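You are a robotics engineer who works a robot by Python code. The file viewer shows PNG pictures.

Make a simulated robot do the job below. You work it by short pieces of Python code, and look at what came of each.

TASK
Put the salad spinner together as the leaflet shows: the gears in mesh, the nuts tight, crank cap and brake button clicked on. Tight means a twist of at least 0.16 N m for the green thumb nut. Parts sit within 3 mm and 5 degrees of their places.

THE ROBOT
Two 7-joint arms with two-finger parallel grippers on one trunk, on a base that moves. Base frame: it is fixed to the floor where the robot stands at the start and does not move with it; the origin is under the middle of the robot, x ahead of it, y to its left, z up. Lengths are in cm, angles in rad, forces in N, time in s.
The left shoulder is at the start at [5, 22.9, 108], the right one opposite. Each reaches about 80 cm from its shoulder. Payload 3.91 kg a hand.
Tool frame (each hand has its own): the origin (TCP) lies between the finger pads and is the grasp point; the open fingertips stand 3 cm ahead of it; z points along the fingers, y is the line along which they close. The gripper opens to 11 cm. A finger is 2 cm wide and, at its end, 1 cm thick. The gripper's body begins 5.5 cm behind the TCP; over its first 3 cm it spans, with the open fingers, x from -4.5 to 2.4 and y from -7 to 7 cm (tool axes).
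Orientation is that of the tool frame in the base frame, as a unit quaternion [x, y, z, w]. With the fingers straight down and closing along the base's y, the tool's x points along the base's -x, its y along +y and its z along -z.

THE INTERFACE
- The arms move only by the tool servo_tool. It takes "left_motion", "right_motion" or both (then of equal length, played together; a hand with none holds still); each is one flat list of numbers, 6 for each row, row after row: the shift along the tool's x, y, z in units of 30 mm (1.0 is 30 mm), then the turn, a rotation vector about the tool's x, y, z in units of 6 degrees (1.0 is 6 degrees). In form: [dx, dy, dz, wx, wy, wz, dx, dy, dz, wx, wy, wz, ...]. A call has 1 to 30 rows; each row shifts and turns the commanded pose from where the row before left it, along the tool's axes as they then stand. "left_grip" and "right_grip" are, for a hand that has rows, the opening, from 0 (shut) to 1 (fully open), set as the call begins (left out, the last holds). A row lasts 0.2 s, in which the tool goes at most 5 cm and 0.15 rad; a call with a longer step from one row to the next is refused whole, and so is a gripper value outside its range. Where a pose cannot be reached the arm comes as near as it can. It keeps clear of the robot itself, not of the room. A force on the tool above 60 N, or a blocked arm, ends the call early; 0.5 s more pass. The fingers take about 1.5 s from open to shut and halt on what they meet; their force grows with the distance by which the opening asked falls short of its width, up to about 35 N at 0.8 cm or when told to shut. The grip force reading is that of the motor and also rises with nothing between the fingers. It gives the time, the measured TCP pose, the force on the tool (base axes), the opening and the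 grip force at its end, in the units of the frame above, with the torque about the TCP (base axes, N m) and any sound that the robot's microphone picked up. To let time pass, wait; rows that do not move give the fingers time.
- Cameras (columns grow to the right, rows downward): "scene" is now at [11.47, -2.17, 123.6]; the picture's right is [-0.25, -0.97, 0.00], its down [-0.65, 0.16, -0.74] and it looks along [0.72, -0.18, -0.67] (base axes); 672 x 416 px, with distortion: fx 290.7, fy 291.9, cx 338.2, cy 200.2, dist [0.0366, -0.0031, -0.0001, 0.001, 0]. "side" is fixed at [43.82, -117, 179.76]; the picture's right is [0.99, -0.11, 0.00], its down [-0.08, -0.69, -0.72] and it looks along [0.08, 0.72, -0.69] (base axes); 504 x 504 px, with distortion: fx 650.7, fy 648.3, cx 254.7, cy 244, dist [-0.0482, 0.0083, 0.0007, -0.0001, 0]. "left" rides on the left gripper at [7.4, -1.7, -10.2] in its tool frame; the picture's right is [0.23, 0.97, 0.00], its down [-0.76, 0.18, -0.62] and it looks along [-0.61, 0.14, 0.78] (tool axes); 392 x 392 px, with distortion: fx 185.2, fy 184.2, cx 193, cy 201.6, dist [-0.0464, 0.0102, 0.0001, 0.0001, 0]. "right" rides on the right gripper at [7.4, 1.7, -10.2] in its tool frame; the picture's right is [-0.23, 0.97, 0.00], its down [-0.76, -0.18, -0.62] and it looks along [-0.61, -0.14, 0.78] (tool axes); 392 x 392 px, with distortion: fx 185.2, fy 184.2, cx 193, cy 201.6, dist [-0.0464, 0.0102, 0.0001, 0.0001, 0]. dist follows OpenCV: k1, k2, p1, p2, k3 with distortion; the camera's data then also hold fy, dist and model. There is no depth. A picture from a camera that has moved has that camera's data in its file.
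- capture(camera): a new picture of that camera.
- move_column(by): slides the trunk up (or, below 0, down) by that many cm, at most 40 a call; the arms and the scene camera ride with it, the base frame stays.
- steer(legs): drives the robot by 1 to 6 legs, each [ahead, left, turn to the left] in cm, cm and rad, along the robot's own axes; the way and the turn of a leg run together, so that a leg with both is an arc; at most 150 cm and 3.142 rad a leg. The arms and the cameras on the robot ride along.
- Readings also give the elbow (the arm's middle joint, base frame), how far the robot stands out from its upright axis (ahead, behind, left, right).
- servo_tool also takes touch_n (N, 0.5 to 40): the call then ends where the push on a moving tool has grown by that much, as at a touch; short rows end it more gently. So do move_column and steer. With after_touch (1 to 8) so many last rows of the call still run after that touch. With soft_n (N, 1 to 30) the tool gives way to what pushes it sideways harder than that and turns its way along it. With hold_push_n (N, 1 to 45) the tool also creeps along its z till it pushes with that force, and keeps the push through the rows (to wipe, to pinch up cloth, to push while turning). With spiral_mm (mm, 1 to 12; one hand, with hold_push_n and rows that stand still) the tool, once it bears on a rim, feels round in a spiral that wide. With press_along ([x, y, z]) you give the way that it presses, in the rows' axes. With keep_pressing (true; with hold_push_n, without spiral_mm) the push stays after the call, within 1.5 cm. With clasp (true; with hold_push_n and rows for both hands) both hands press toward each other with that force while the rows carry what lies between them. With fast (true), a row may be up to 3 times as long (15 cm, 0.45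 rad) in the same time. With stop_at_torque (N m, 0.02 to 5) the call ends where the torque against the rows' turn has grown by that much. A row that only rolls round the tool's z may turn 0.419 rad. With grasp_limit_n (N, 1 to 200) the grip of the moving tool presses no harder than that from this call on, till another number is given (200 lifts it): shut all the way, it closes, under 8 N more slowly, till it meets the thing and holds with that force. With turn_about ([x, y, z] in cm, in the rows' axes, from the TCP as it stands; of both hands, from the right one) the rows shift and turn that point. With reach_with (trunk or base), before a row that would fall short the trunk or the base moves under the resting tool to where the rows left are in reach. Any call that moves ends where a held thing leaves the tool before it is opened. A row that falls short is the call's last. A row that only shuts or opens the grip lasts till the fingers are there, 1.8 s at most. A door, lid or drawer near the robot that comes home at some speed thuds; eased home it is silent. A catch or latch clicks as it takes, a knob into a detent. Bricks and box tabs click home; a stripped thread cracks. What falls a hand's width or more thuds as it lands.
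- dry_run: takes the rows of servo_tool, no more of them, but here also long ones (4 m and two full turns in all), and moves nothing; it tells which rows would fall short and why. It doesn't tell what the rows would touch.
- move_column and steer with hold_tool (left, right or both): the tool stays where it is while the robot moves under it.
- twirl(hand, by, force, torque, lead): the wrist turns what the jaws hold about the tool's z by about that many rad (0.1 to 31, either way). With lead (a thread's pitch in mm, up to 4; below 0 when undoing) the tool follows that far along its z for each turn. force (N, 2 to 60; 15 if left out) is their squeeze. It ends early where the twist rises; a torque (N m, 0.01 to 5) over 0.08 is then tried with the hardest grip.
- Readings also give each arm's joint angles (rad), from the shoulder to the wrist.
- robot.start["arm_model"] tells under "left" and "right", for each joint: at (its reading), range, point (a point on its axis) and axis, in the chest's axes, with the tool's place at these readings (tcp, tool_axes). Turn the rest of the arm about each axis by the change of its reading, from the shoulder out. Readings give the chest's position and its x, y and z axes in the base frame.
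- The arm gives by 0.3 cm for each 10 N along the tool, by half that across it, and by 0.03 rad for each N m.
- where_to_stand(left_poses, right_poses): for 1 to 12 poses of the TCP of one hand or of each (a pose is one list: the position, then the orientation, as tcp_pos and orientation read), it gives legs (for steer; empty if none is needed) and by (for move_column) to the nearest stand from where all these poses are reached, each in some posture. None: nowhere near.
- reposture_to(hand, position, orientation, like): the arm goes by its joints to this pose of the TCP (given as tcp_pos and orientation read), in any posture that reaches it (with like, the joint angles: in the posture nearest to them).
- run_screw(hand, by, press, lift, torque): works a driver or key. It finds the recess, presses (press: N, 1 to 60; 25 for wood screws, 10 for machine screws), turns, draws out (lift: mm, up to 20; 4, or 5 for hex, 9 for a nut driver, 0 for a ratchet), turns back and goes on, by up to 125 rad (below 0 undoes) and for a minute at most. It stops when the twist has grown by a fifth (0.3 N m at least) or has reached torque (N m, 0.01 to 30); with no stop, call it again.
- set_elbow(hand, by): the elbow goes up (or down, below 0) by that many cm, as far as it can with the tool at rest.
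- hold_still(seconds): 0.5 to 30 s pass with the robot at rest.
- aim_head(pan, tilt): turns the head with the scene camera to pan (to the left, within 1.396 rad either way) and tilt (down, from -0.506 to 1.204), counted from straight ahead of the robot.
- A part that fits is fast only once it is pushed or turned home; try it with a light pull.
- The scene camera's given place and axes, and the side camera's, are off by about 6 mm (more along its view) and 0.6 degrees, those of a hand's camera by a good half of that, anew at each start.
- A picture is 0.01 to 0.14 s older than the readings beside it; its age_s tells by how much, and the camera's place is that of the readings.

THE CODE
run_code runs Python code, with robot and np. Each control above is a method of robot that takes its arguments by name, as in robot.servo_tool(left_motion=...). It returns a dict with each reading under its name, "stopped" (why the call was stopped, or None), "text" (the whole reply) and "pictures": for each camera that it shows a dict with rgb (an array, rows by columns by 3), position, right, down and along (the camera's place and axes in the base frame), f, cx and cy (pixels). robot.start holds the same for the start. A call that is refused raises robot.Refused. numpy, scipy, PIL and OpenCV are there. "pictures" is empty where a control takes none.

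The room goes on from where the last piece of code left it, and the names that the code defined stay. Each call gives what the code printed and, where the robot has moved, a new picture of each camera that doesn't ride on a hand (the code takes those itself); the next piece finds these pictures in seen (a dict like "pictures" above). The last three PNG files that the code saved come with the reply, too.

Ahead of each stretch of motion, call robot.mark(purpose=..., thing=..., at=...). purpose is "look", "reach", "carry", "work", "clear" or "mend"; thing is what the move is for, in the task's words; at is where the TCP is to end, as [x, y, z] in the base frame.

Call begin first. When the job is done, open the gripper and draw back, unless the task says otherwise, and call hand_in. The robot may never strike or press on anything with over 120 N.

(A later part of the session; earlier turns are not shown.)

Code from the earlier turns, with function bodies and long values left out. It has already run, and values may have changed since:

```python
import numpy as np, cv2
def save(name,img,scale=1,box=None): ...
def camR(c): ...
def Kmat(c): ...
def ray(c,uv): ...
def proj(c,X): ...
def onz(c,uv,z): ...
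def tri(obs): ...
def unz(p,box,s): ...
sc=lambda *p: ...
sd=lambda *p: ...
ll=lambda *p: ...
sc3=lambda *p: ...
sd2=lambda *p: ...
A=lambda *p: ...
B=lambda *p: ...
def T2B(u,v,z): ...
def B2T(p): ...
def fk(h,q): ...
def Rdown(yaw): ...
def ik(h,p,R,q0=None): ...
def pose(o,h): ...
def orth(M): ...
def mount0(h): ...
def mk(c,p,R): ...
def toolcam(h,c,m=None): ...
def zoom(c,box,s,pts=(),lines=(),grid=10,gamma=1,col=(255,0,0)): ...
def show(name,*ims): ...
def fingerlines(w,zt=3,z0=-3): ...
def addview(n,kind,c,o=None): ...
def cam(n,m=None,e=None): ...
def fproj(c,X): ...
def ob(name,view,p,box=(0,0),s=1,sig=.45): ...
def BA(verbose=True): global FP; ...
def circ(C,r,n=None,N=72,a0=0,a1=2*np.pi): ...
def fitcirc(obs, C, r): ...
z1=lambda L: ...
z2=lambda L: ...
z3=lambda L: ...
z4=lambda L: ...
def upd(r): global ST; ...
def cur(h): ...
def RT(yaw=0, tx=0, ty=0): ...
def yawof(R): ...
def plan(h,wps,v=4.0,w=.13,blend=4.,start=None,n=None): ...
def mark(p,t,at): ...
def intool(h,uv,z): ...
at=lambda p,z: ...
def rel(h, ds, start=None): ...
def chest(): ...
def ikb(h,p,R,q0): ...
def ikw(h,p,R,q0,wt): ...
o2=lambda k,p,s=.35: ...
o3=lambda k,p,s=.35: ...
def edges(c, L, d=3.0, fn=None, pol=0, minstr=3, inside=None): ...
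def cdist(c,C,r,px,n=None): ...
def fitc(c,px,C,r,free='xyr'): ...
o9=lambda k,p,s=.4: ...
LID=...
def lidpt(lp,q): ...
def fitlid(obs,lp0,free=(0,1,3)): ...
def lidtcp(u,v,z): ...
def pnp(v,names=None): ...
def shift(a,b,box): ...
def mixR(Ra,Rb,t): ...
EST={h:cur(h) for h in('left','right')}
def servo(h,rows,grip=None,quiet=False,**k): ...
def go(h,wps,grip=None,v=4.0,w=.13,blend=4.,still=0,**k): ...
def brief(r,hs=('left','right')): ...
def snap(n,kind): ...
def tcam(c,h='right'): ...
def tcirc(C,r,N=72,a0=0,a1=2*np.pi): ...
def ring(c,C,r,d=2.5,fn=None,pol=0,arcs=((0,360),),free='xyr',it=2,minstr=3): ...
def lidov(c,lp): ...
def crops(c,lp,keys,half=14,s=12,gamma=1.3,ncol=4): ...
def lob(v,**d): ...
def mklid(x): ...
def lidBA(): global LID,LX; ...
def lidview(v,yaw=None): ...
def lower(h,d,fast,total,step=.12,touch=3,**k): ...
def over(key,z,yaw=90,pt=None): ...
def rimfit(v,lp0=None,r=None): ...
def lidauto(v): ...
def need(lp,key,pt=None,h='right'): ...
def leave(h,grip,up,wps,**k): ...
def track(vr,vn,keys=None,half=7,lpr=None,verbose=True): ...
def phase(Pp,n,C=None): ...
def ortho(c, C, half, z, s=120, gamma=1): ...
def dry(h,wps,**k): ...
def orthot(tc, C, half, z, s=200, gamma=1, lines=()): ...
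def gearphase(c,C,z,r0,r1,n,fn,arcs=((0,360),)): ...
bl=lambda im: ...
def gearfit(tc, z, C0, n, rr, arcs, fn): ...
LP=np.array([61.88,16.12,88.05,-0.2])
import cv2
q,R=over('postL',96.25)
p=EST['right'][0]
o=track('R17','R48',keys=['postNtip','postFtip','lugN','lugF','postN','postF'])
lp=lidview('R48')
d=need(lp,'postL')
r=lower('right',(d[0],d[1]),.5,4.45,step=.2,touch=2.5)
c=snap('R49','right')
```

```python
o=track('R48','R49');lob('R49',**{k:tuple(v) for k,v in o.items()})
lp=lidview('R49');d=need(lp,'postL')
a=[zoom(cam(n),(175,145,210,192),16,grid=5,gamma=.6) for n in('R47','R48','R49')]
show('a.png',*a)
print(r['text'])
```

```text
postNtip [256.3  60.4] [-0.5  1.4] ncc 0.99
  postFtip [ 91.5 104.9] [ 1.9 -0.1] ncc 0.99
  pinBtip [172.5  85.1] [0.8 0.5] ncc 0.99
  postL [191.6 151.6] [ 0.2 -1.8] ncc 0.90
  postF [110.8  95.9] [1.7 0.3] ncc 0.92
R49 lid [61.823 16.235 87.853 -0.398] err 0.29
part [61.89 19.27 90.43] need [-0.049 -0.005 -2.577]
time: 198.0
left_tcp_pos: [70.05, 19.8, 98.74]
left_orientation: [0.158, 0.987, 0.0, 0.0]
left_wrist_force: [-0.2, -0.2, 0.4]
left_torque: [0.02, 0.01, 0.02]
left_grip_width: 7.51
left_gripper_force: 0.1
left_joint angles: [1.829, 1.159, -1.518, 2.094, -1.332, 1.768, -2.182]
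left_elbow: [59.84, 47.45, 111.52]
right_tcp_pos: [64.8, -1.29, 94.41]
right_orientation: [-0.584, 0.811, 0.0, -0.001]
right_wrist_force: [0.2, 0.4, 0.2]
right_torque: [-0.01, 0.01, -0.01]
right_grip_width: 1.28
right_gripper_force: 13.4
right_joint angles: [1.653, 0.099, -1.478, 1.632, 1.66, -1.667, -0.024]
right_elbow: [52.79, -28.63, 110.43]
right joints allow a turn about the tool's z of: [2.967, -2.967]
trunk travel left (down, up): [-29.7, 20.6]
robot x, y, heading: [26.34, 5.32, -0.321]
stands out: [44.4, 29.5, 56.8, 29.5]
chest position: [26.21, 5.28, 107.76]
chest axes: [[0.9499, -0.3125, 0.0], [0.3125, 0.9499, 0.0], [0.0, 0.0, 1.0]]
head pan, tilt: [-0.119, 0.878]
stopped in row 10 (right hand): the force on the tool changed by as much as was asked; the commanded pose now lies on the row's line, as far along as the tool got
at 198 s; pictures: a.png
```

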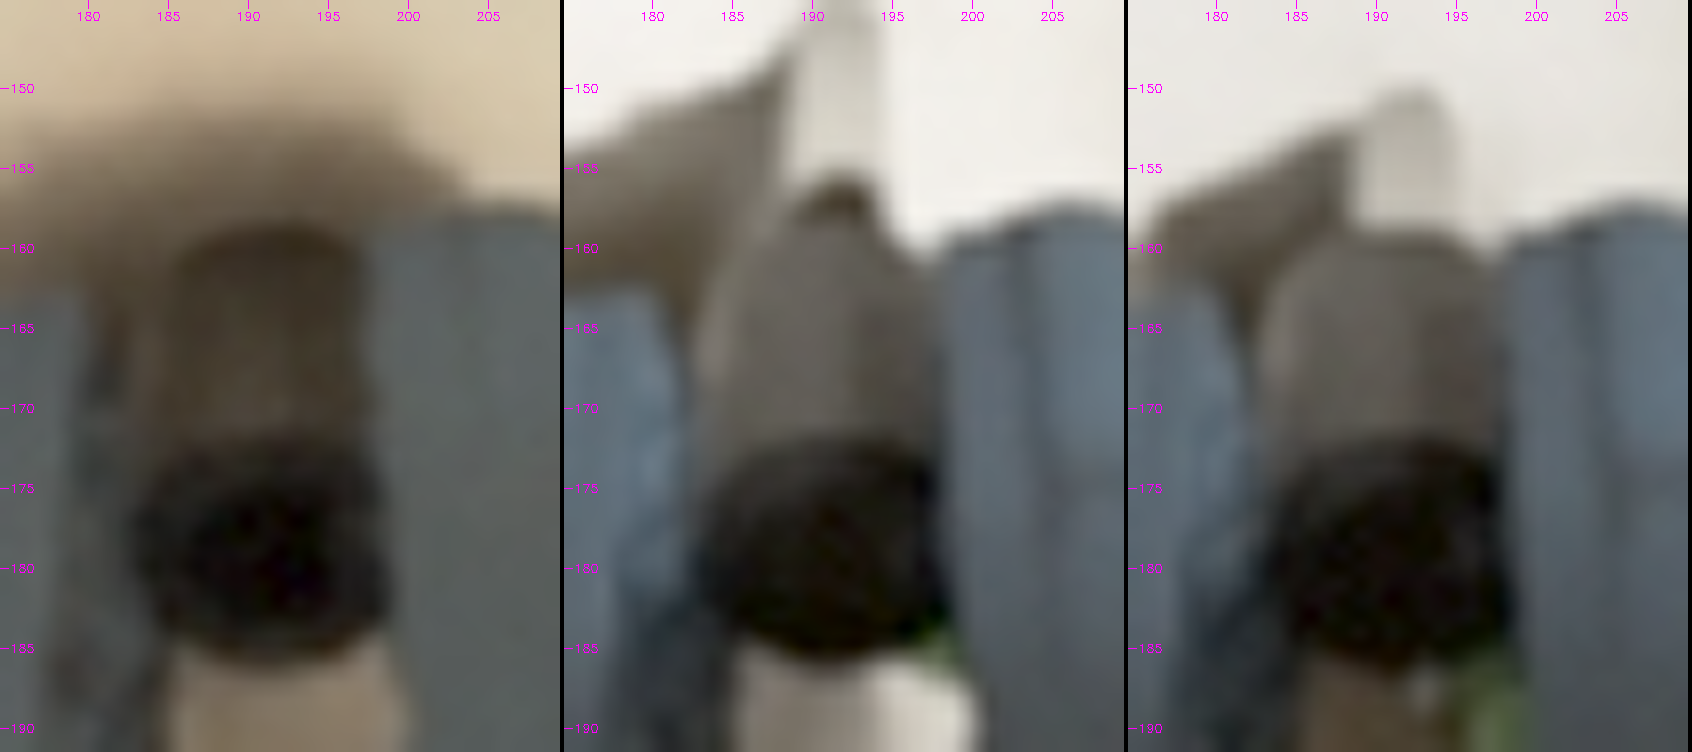

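```python
r=lower('right',(-.07,-.03),.3,2.8,step=.2,touch=3.5)
c=snap('R50','right')
show('a.png',cv2.resize(c['rgb'],None,fx=2,fy=2,interpolation=cv2.INTER_CUBIC),zoom(c,(160,135,225,200),12,grid=5,pts=[fproj(c,lidpt(LP,k)) for k in('postL','postLtip')]))
```

```text
right uvz [61.9  19.1  92.05] yaw 90.0 zdir [-0.001 -0.002] F [-0.6 -0.   0.8] T [-0.03 -0.01  0.02] w 1.28 gf 13.5 q [ 1.61  0.1  -1.51  1.65  1.62 -1.63 -0.02]
  t 201.8 ["stopped in row 15 (right hand): the force on the tool changed by as much as was asked; the commanded pose now lies on the row's line, as far along as the tool got"]
  est [61.9  19.1  92.05] meas-pred [ 0.09 -0.15  0.44]
  went down 2.36
at 202 s; pictures: scene, side, a.png
```

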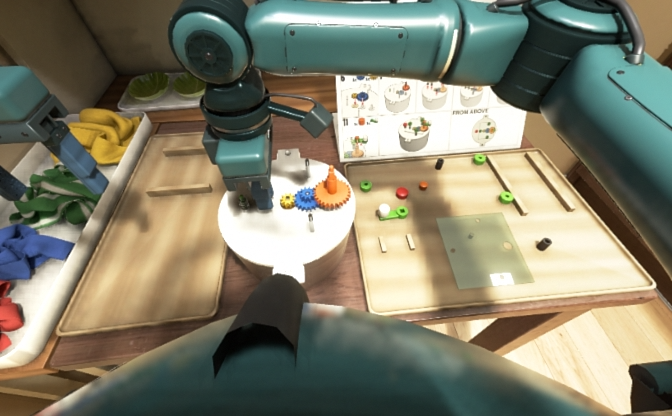

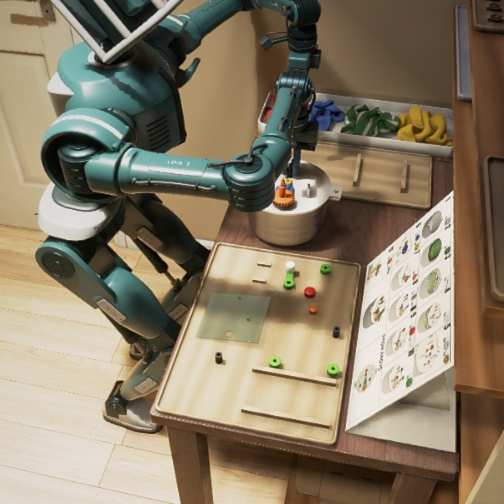

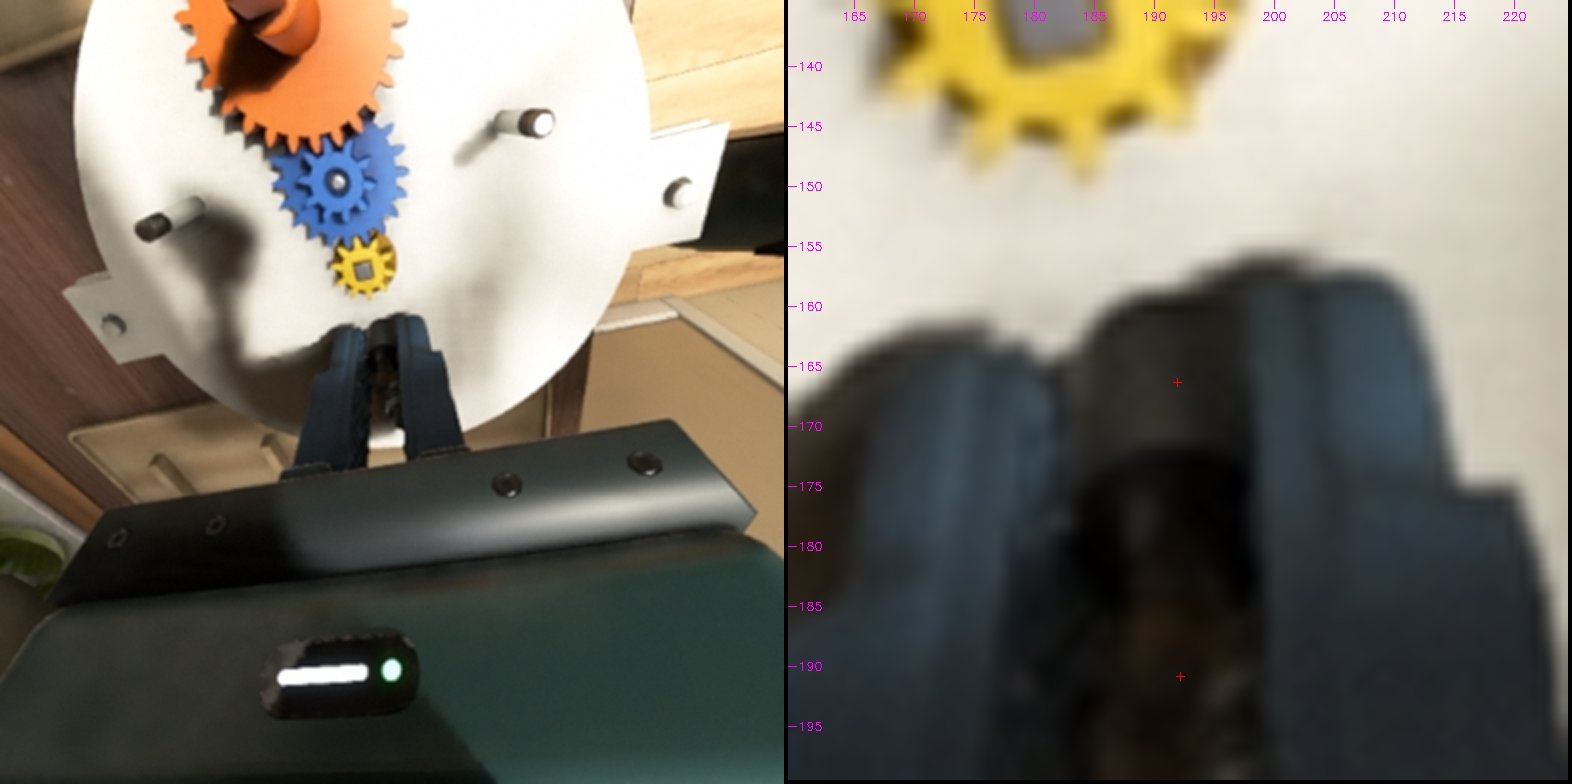

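```python
p,R=EST['right']
mark('clear','black spacer',at(p,96.2))
r=leave('right',2.3,4.2,[],v=2.5)
tgt=T2B(77.68,-15.15,83.6)
mark('reach','black spacer',tgt)
r=go('right',[(T2B(71,7,96.7),RT(90)),(at(tgt,88.5),RT(90)),(tgt,RT(90))],v=4.0,blend=5)
c=snap('R51','right')
C=T2B(77.68,-15.15,78.75);m=fproj(c,C).astype(int)
b=zoom(c,(m[0]-20,m[1]-24,m[0]+20,m[1]+16),19,grid=5,lines=[fproj(c,circ(C,.65)),fproj(c,circ(at(C,76.58),.65))])
show('a.png',cv2.resize(c['rgb'],None,fx=2,fy=2,interpolation=cv2.INTER_CUBIC),b)
```

```text
right uvz [61.77 19.19 96.2 ] yaw 90.0 zdir [-0.001 -0.002] F [ 0.1  0.6 -0.4] T [0.02 0.01 0.01] w 2.29 gf 0.0 q [ 1.67  0.1  -1.44  1.62  1.68 -1.7  -0.02]
  t 203.2 []
  est [61.86 19.13 96.24] meas-pred [-0.12  0.09 -0.05]
right uvz [ 77.78 -15.    83.46] yaw 90.0 zdir [-0.001 -0.002] F [-0.6  0.2  0.4] T [ 0.01 -0.03  0.  ] w 2.29 gf 0.0 q [ 1.45  0.78 -1.54  1.35  1.5  -1.5  -0.99]
  t 206.3 []
  est [ 77.71 -15.1   83.56] meas-pred [ 0.1   0.15 -0.14]
at 206 s; pictures: scene, side, a.png
```

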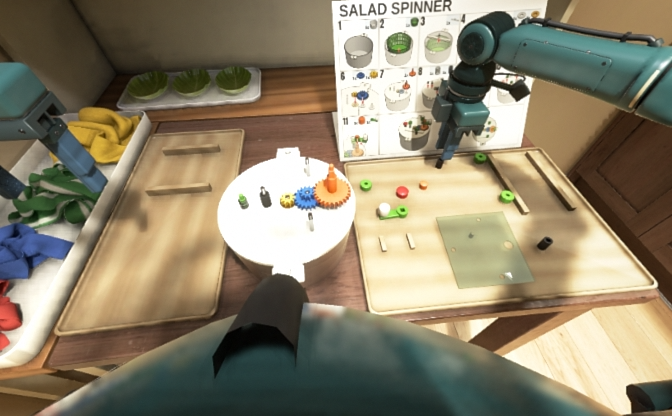

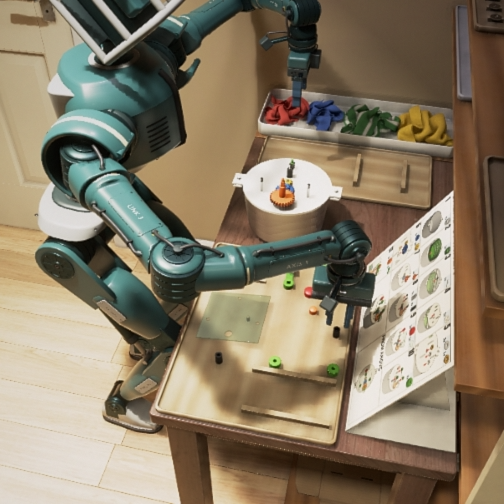

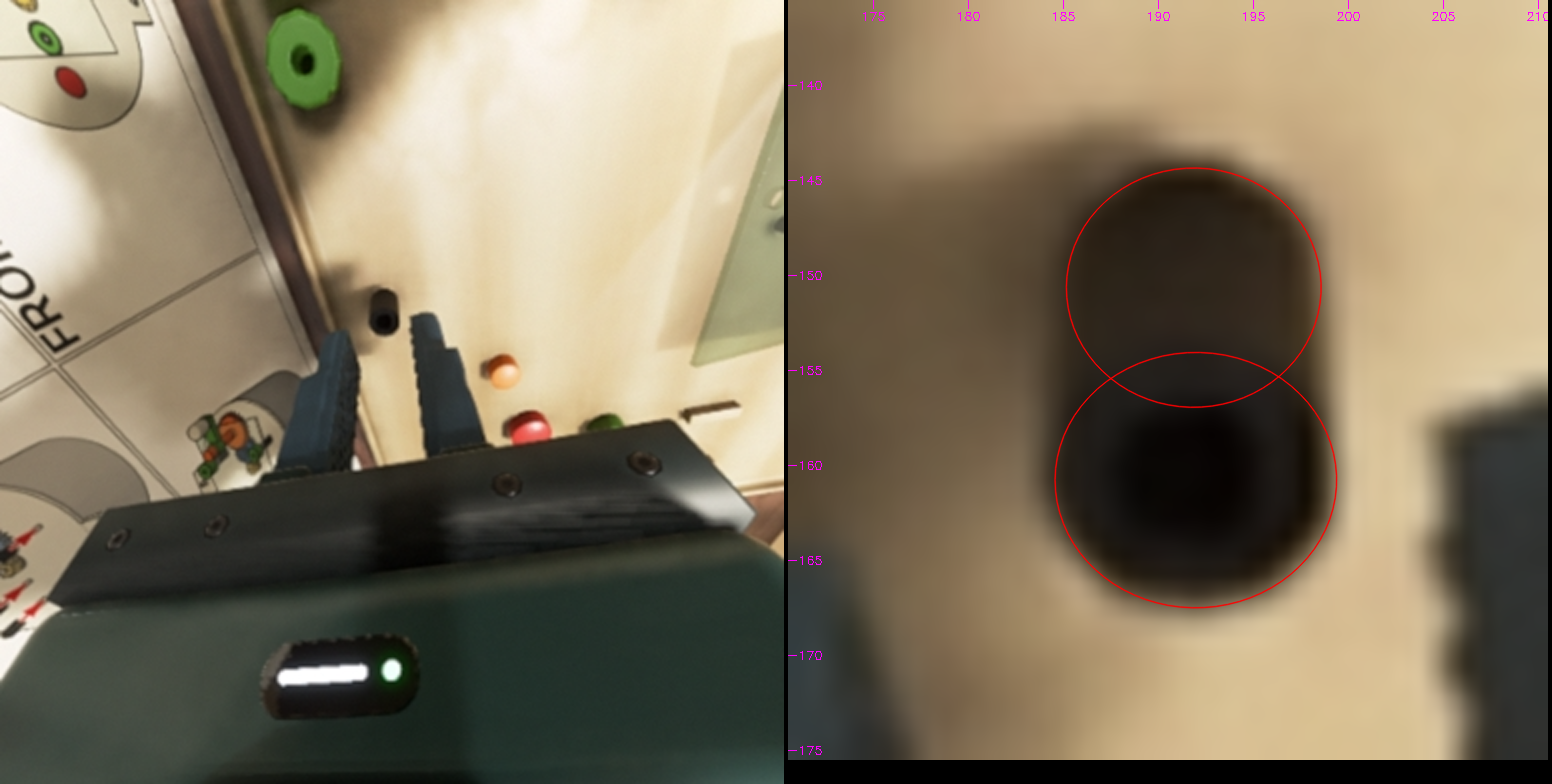

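```python
X=onz(c,np.array([191.75,160.6]),78.75);print(B2T(X))
tgt=at(X,80.58)
mark('reach','black spacer',tgt)
r=go('right',[(at(tgt,82.4),RT(90)),(tgt,RT(90))],v=1.0,blend=1)
r=servo('right',np.zeros((1,6)),grip=0,grasp_limit_n=15)
c=snap('R52','right');tc=tcam(c)
ztop=EST['right'][0][2]-78.75;zb=EST['right'][0][2]-76.58
show('a.png',orthot(tc,(0,0),2,ztop,s=180,gamma=.6,lines=[circ(np.array([0,0,0.]),.65)[:,:2]]),orthot(tc,(0,0),2,zb,s=180,gamma=.6,lines=[circ(np.array([0,0,0.]),.65)[:,:2]]))
print(ztop,zb)
```

```text
[ 77.691 -15.186  78.75 ]
right uvz [ 77.57 -15.15  80.46] yaw 90.0 zdir [-0.001 -0.002] F [-0.1 -0.1  1. ] T [ 0.02 -0.   -0.04] w 2.29 gf 0.0 q [ 1.4   0.77 -1.55  1.34  1.48 -1.44 -1.  ]
  t 207.7 []
  est [ 77.66 -15.17  80.54] meas-pred [-0.12  0.04 -0.12]
right uvz [ 77.67 -15.13  80.64] yaw 90.0 zdir [-0.001 -0.002] F [-0.6 -0.2  0.1] T [0.02 0.01 0.03] w 1.32 gf 14.5 q [ 1.4   0.77 -1.55  1.34  1.48 -1.45 -0.99]
  t 208.8 []
  est [ 77.66 -15.17  80.54] meas-pred [0.01 0.05 0.1 ]
1.793999999999997 3.9639999999999986
at 209 s; pictures: scene, side, a.png
```

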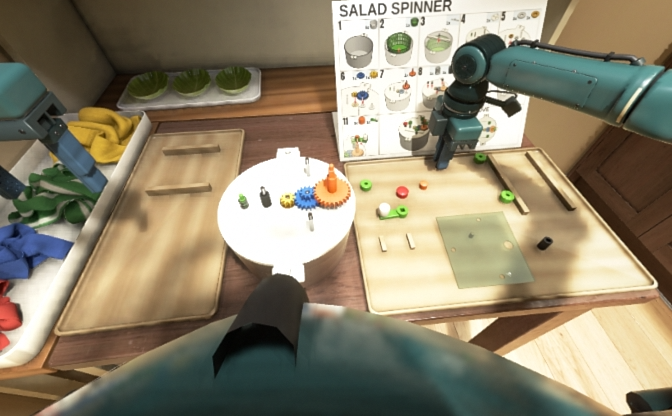

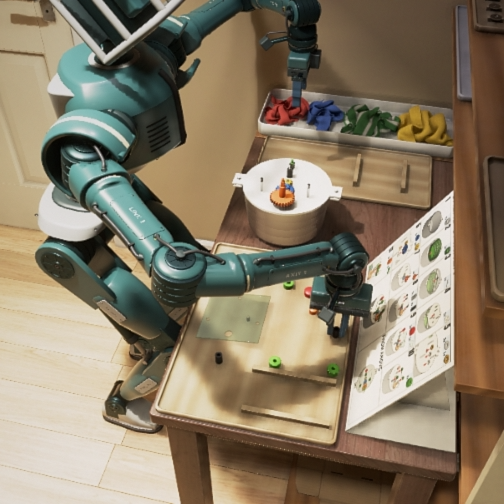

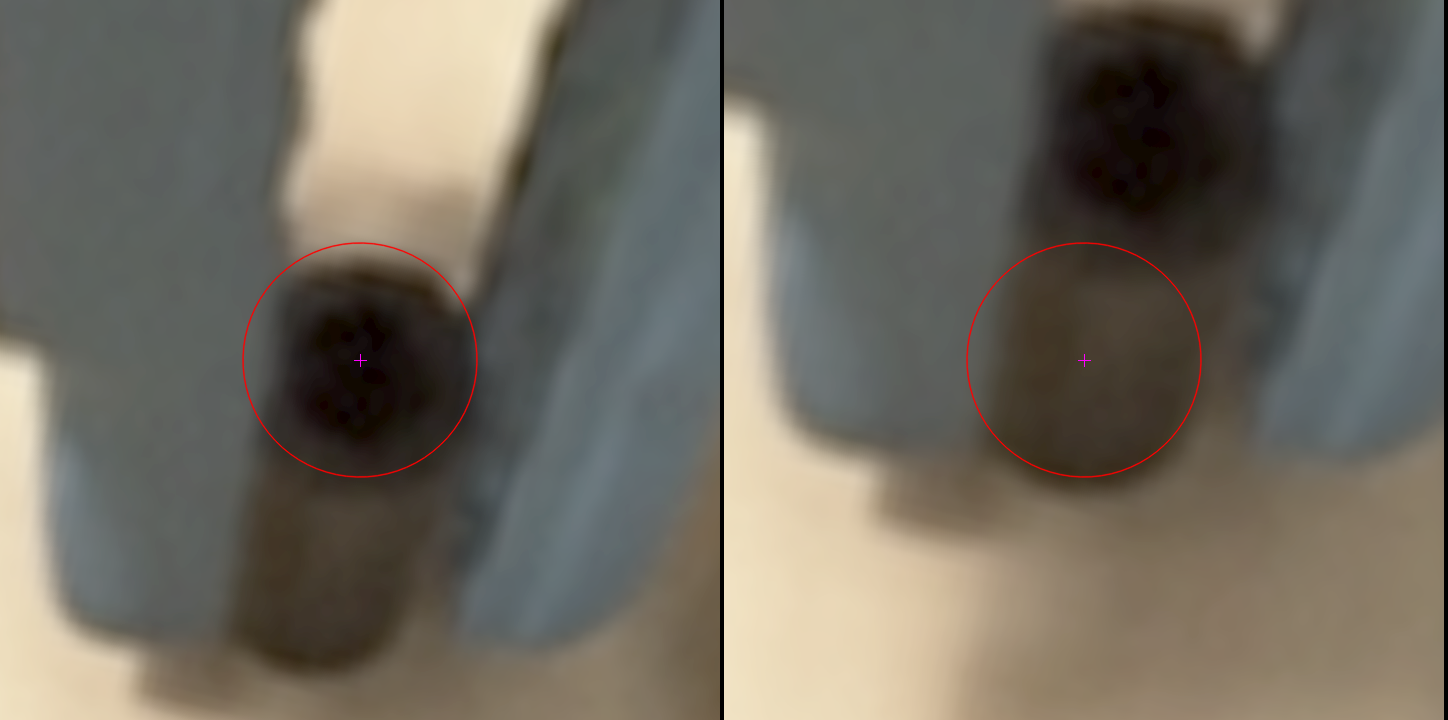

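```python
part_t=np.array([.085,-.02,3.96])
q,R=over('postF',96.25)
mark('carry','black spacer',at(q,92.05))
p=EST['right'][0]
r=go('right',[(at(p,86),R),(T2B(71.5,1.5,98),R),(at(q,98.2),R),(q,R)],v=4.0,blend=4)
c=snap('R53','right')
show('a.png',cv2.resize(c['rgb'],None,fx=2,fy=2,interpolation=cv2.INTER_CUBIC),zoom(c,(160,125,225,190),12,grid=5,pts=[fproj(c,lidpt(LP,k)) for k in('postF','postFtip')]))
show('b.png',crops(c,LP,['postF','pinB','postN','postL']))
print({k:fproj(c,lidpt(LP,k)).round(1) for k in LID})
```

```text
right uvz [67.02 12.93 96.36] yaw 89.9 zdir [0.002 0.006] F [ 0.2 -0.3  0. ] T [-0.    0.01  0.05] w 1.32 gf 14.5 q [ 1.67  0.26 -1.45  1.59  1.67 -1.71 -0.22]
  t 211.7 []
  est [67.03 12.92 96.28] meas-pred [-0.01  0.01  0.11]
{'hole': array([244.2, 162.9]), 'pinB': array([242.5, 137. ]), 'pinBtip': array([247. , 144.2]), 'pinO': array([239.7,  98.2]), 'pinOtip': array([244.1, 102.1]), 'postL': array([245.6, 185.2]), 'postLtip': array([253.5, 204.3]), 'postN': array([296.2, 122.5]), 'postNtip': array([315.8, 135.6]), 'postF': array([191.2, 145.3]), 'postFtip': array([191.3, 161.3]), 'brake': array([246.9, 205. ]), 'braketip': array([251.4, 217.5]), 'lugN': array([349.9, 142.1]), 'lugF': array([149.2, 182.3])}
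at 212 s; pictures: scene, side, a.png, b.png
```

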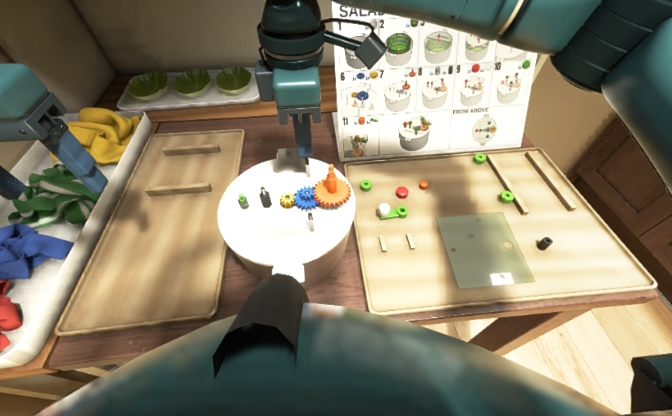

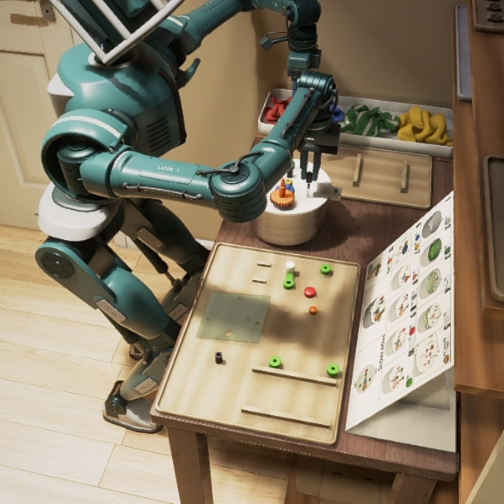

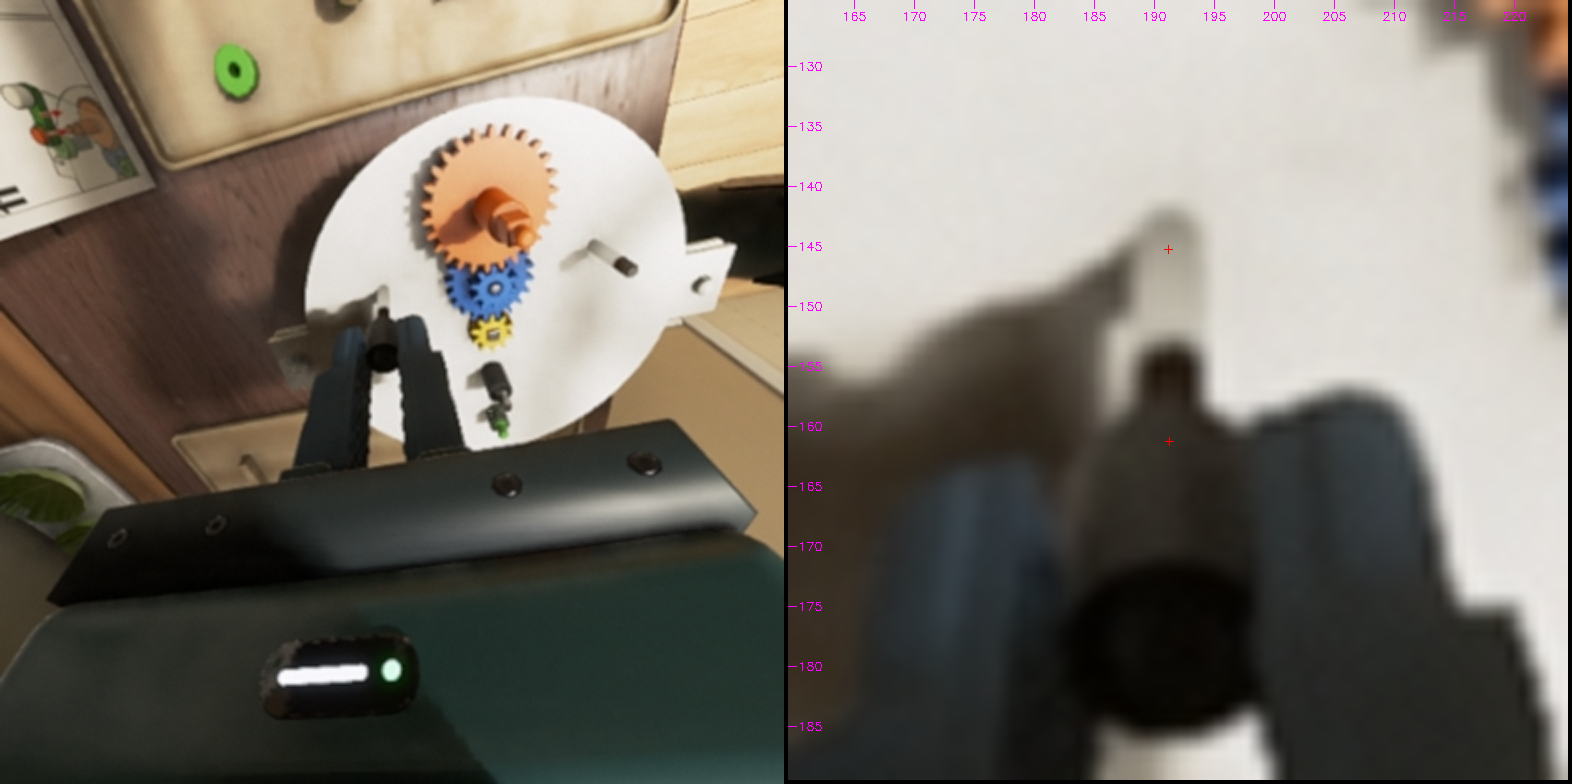

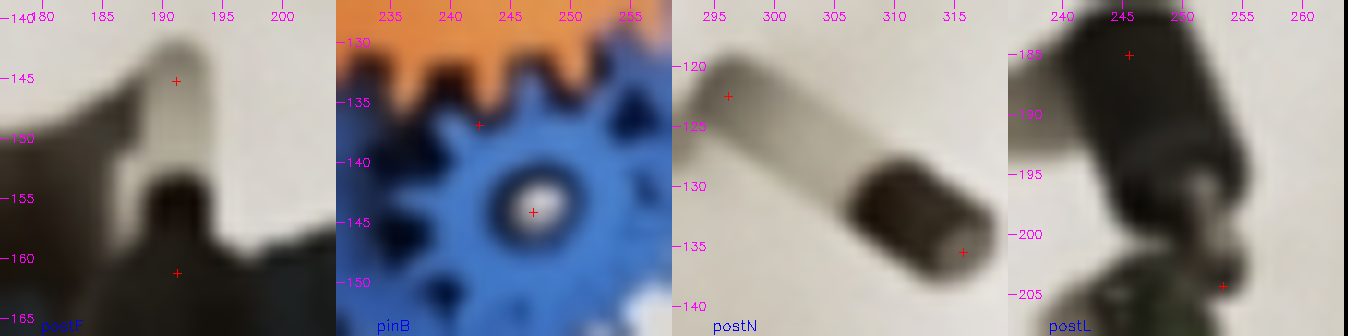

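```python
lob('R53',postNtip=(315.7,135.1),pinBtip=(247.4,143.6),postF=(191.3,144.6),postN=(296.4,122.2),postLtip=(253.4,203.2))
lp=lidview('R53');d=need(lp,'postF')
r=lower('right',(d[0],d[1]),.5,4.5,step=.2,touch=3.5)
c=snap('R54','right')
show('a.png',cv2.resize(c['rgb'],None,fx=2,fy=2,interpolation=cv2.INTER_CUBIC),zoom(c,(160,135,225,200),12,grid=5,pts=[fproj(c,lidpt(LP,k)) for k in('postF','postFtip')]))
```

```text
R53 lid [61.845 16.104 87.95  -0.434] err 0.13
part [67.05 12.85 92.32] need [-0.046 -0.049 -4.373]
right uvz [67.02 12.9  92.05] yaw 89.9 zdir [0.002 0.006] F [-0.4 -0.7  3.4] T [ 0.02 -0.02  0.01] w 1.32 gf 15.1 q [ 1.6   0.28 -1.5   1.62  1.6  -1.65 -0.22]
  t 216.5 []
  est [67.   12.88 91.86] meas-pred [0.04 0.03 0.27]
  went down 4.23
at 217 s; pictures: scene, side, a.png
```

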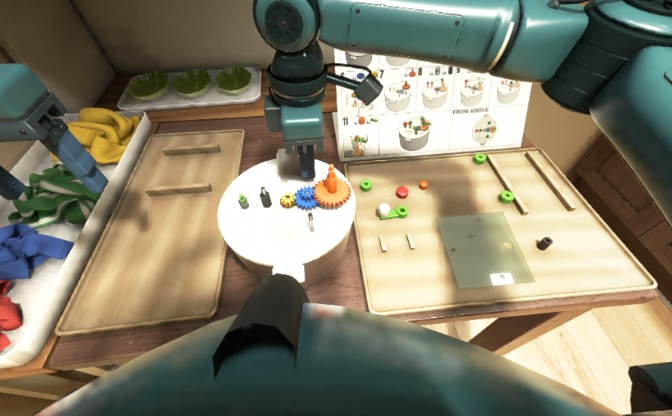

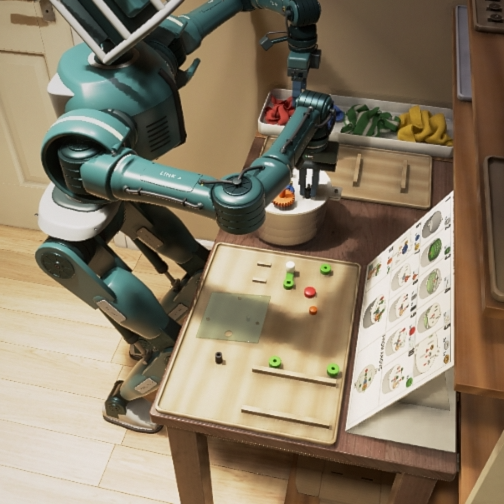

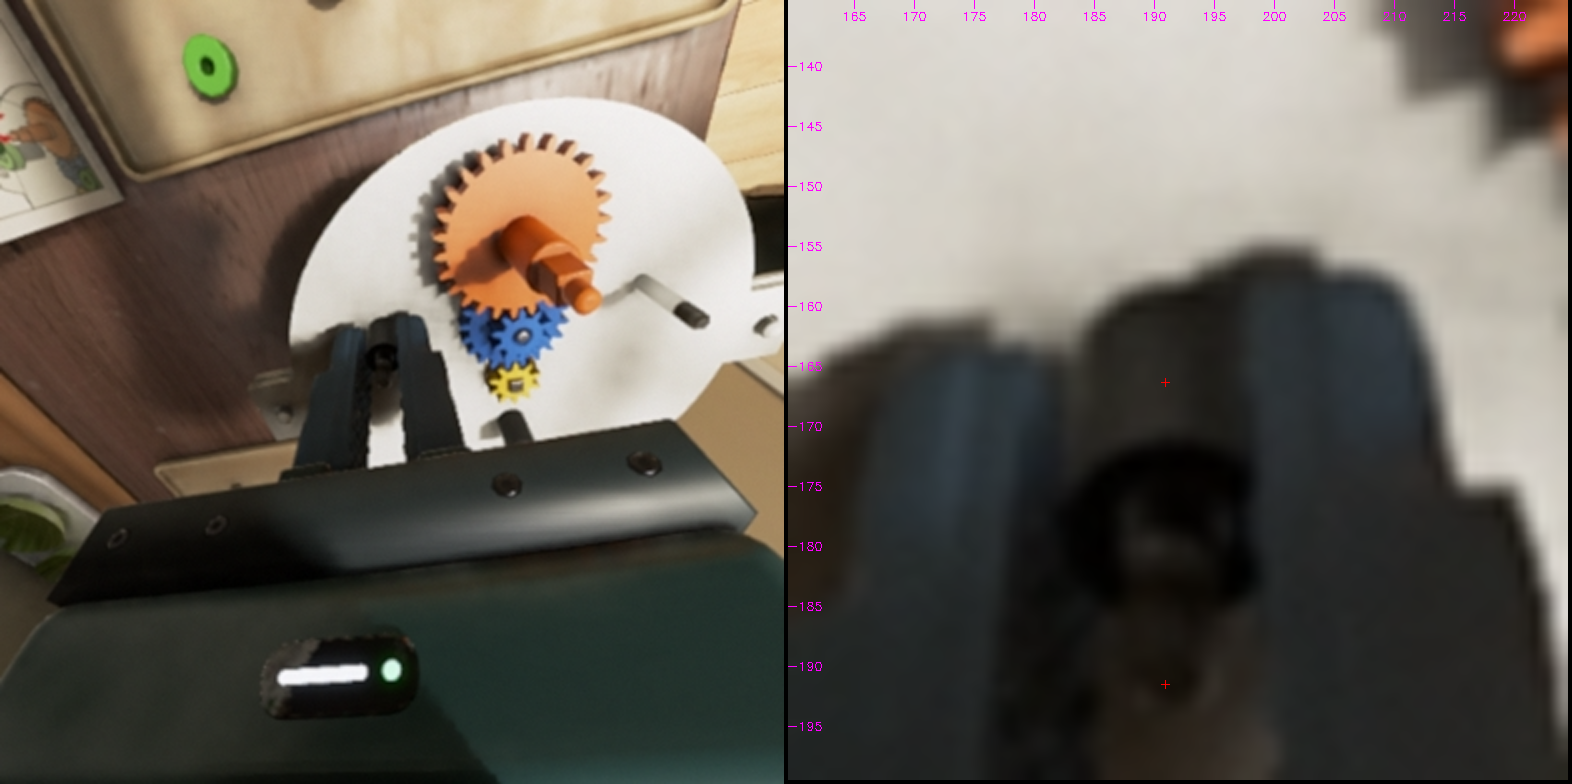

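```python
p,R=EST['right']
mark('clear','black spacer',at(p,96.2))
r=leave('right',2.3,4.3,[],v=2.5)
tgt=T2B(56.3,-26.1,83.6)
mark('reach','black spacer',tgt)
r=go('right',[(T2B(66.5,2,96.7),RT(90)),(at(tgt,88.5),RT(90)),(tgt,RT(90))],v=4.0,blend=5)
c=snap('R55','right')
C=T2B(56.3,-26.1,78.75);m=fproj(c,C).astype(int)
b=zoom(c,(m[0]-20,m[1]-24,m[0]+20,m[1]+16),19,grid=5,lines=[fproj(c,circ(C,.65)),fproj(c,circ(at(C,76.58),.65))])
show('a.png',cv2.resize(c['rgb'],None,fx=2,fy=2,interpolation=cv2.INTER_CUBIC),b)
```

```text
right uvz [66.95 12.9  96.09] yaw 89.9 zdir [0.002 0.006] F [ 0.1 -0.1  0.2] T [-0.02 -0.02  0.02] w 2.28 gf 0.1 q [ 1.67  0.27 -1.46  1.6   1.67 -1.7  -0.22]
  t 218.0 []
  est [66.98 12.89 96.14] meas-pred [-0.05  0.02 -0.07]
right uvz [ 56.29 -26.24  83.48] yaw 90.0 zdir [0.003 0.   ] F [-0.2 -0.7  0.6] T [ 0.02  0.04 -0.03] w 2.28 gf 0.2 q [ 1.31  1.57 -1.5   2.13  1.47 -1.41 -1.  ]
  t 221.1 []
  est [ 56.3  -26.14  83.56] meas-pred [-0.01 -0.14 -0.12]
at 221 s; pictures: scene, side, a.png
```

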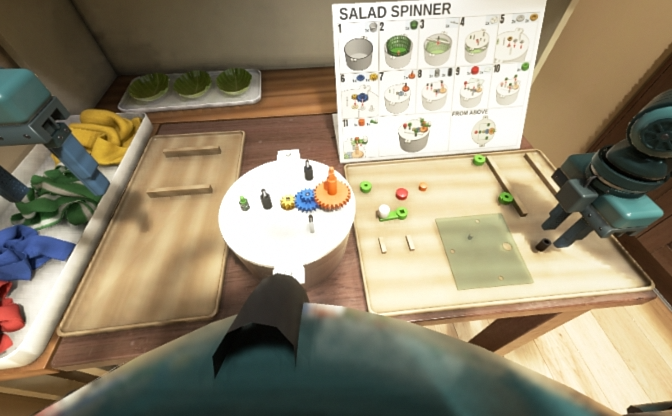

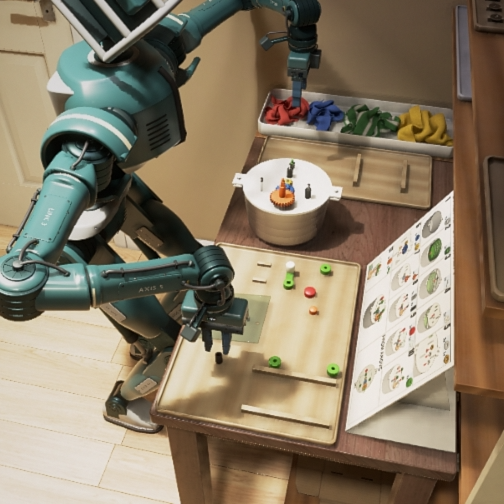

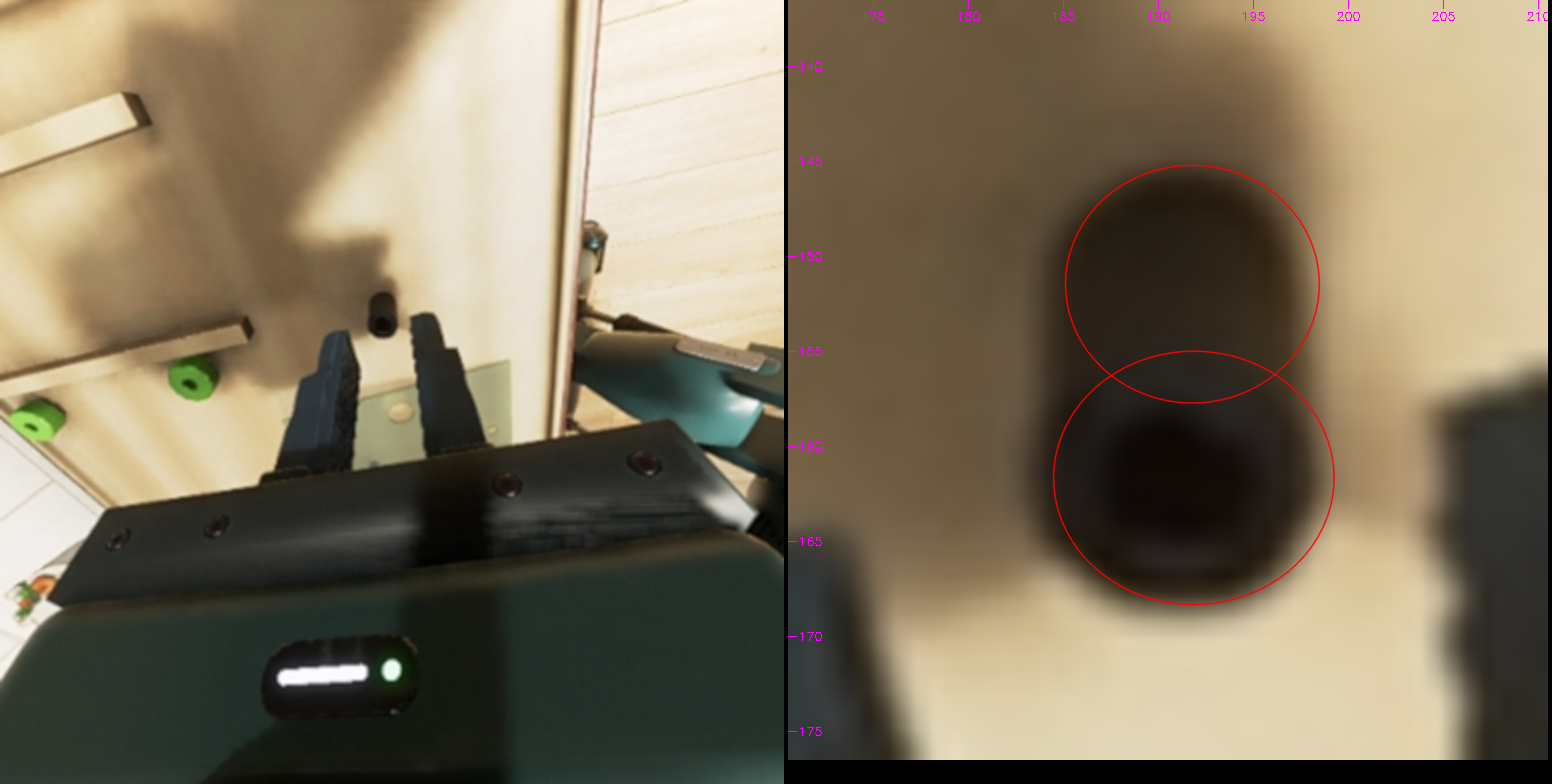

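```python
X=onz(c,np.array([191.0,161.9]),78.75);print(B2T(X))
tgt=at(X,80.58)
mark('reach','black spacer',tgt)
r=go('right',[(at(tgt,82.4),RT(90)),(tgt,RT(90))],v=1.0,blend=1)
r=servo('right',np.zeros((1,6)),grip=0,grasp_limit_n=15)
c=snap('R56','right');tc=tcam(c)
ztop=EST['right'][0][2]-78.75;zb=EST['right'][0][2]-76.58
show('a.png',orthot(tc,(0,0),2,ztop,s=180,gamma=.6,lines=[circ(np.array([0,0,0.]),.65)[:,:2]]),orthot(tc,(0,0),2,zb,s=180,gamma=.6,lines=[circ(np.array([0,0,0.]),.65)[:,:2]]))
show('b.png',cv2.resize(c['rgb'],None,fx=3,fy=3,interpolation=cv2.INTER_CUBIC))
print(ztop,zb)
```

```text
[ 56.376 -26.11   78.75 ]
right uvz [ 56.32 -26.15  80.52] yaw 90.0 zdir [ 0.003 -0.002] F [-0.2 -0.3  0.2] T [-0.02 -0.02 -0.04] w 2.28 gf 0.0 q [ 1.25  1.55 -1.54  2.11  1.41 -1.33 -0.99]
  t 222.4 []
  est [ 56.36 -26.12  80.56] meas-pred [-0.06 -0.04 -0.06]
right uvz [ 56.32 -26.15  80.52] yaw 90.0 zdir [ 0.003 -0.002] F [0.7 0.9 0.8] T [ 0.02 -0.    0.  ] w 1.28 gf 13.9 q [ 1.25  1.55 -1.54  2.11  1.41 -1.33 -0.99]
  t 223.4 []
  est [ 56.36 -26.12  80.56] meas-pred [-0.04 -0.03 -0.04]
1.8119999999999976 3.9819999999999993
at 223 s; pictures: scene, side, a.png, b.png
```

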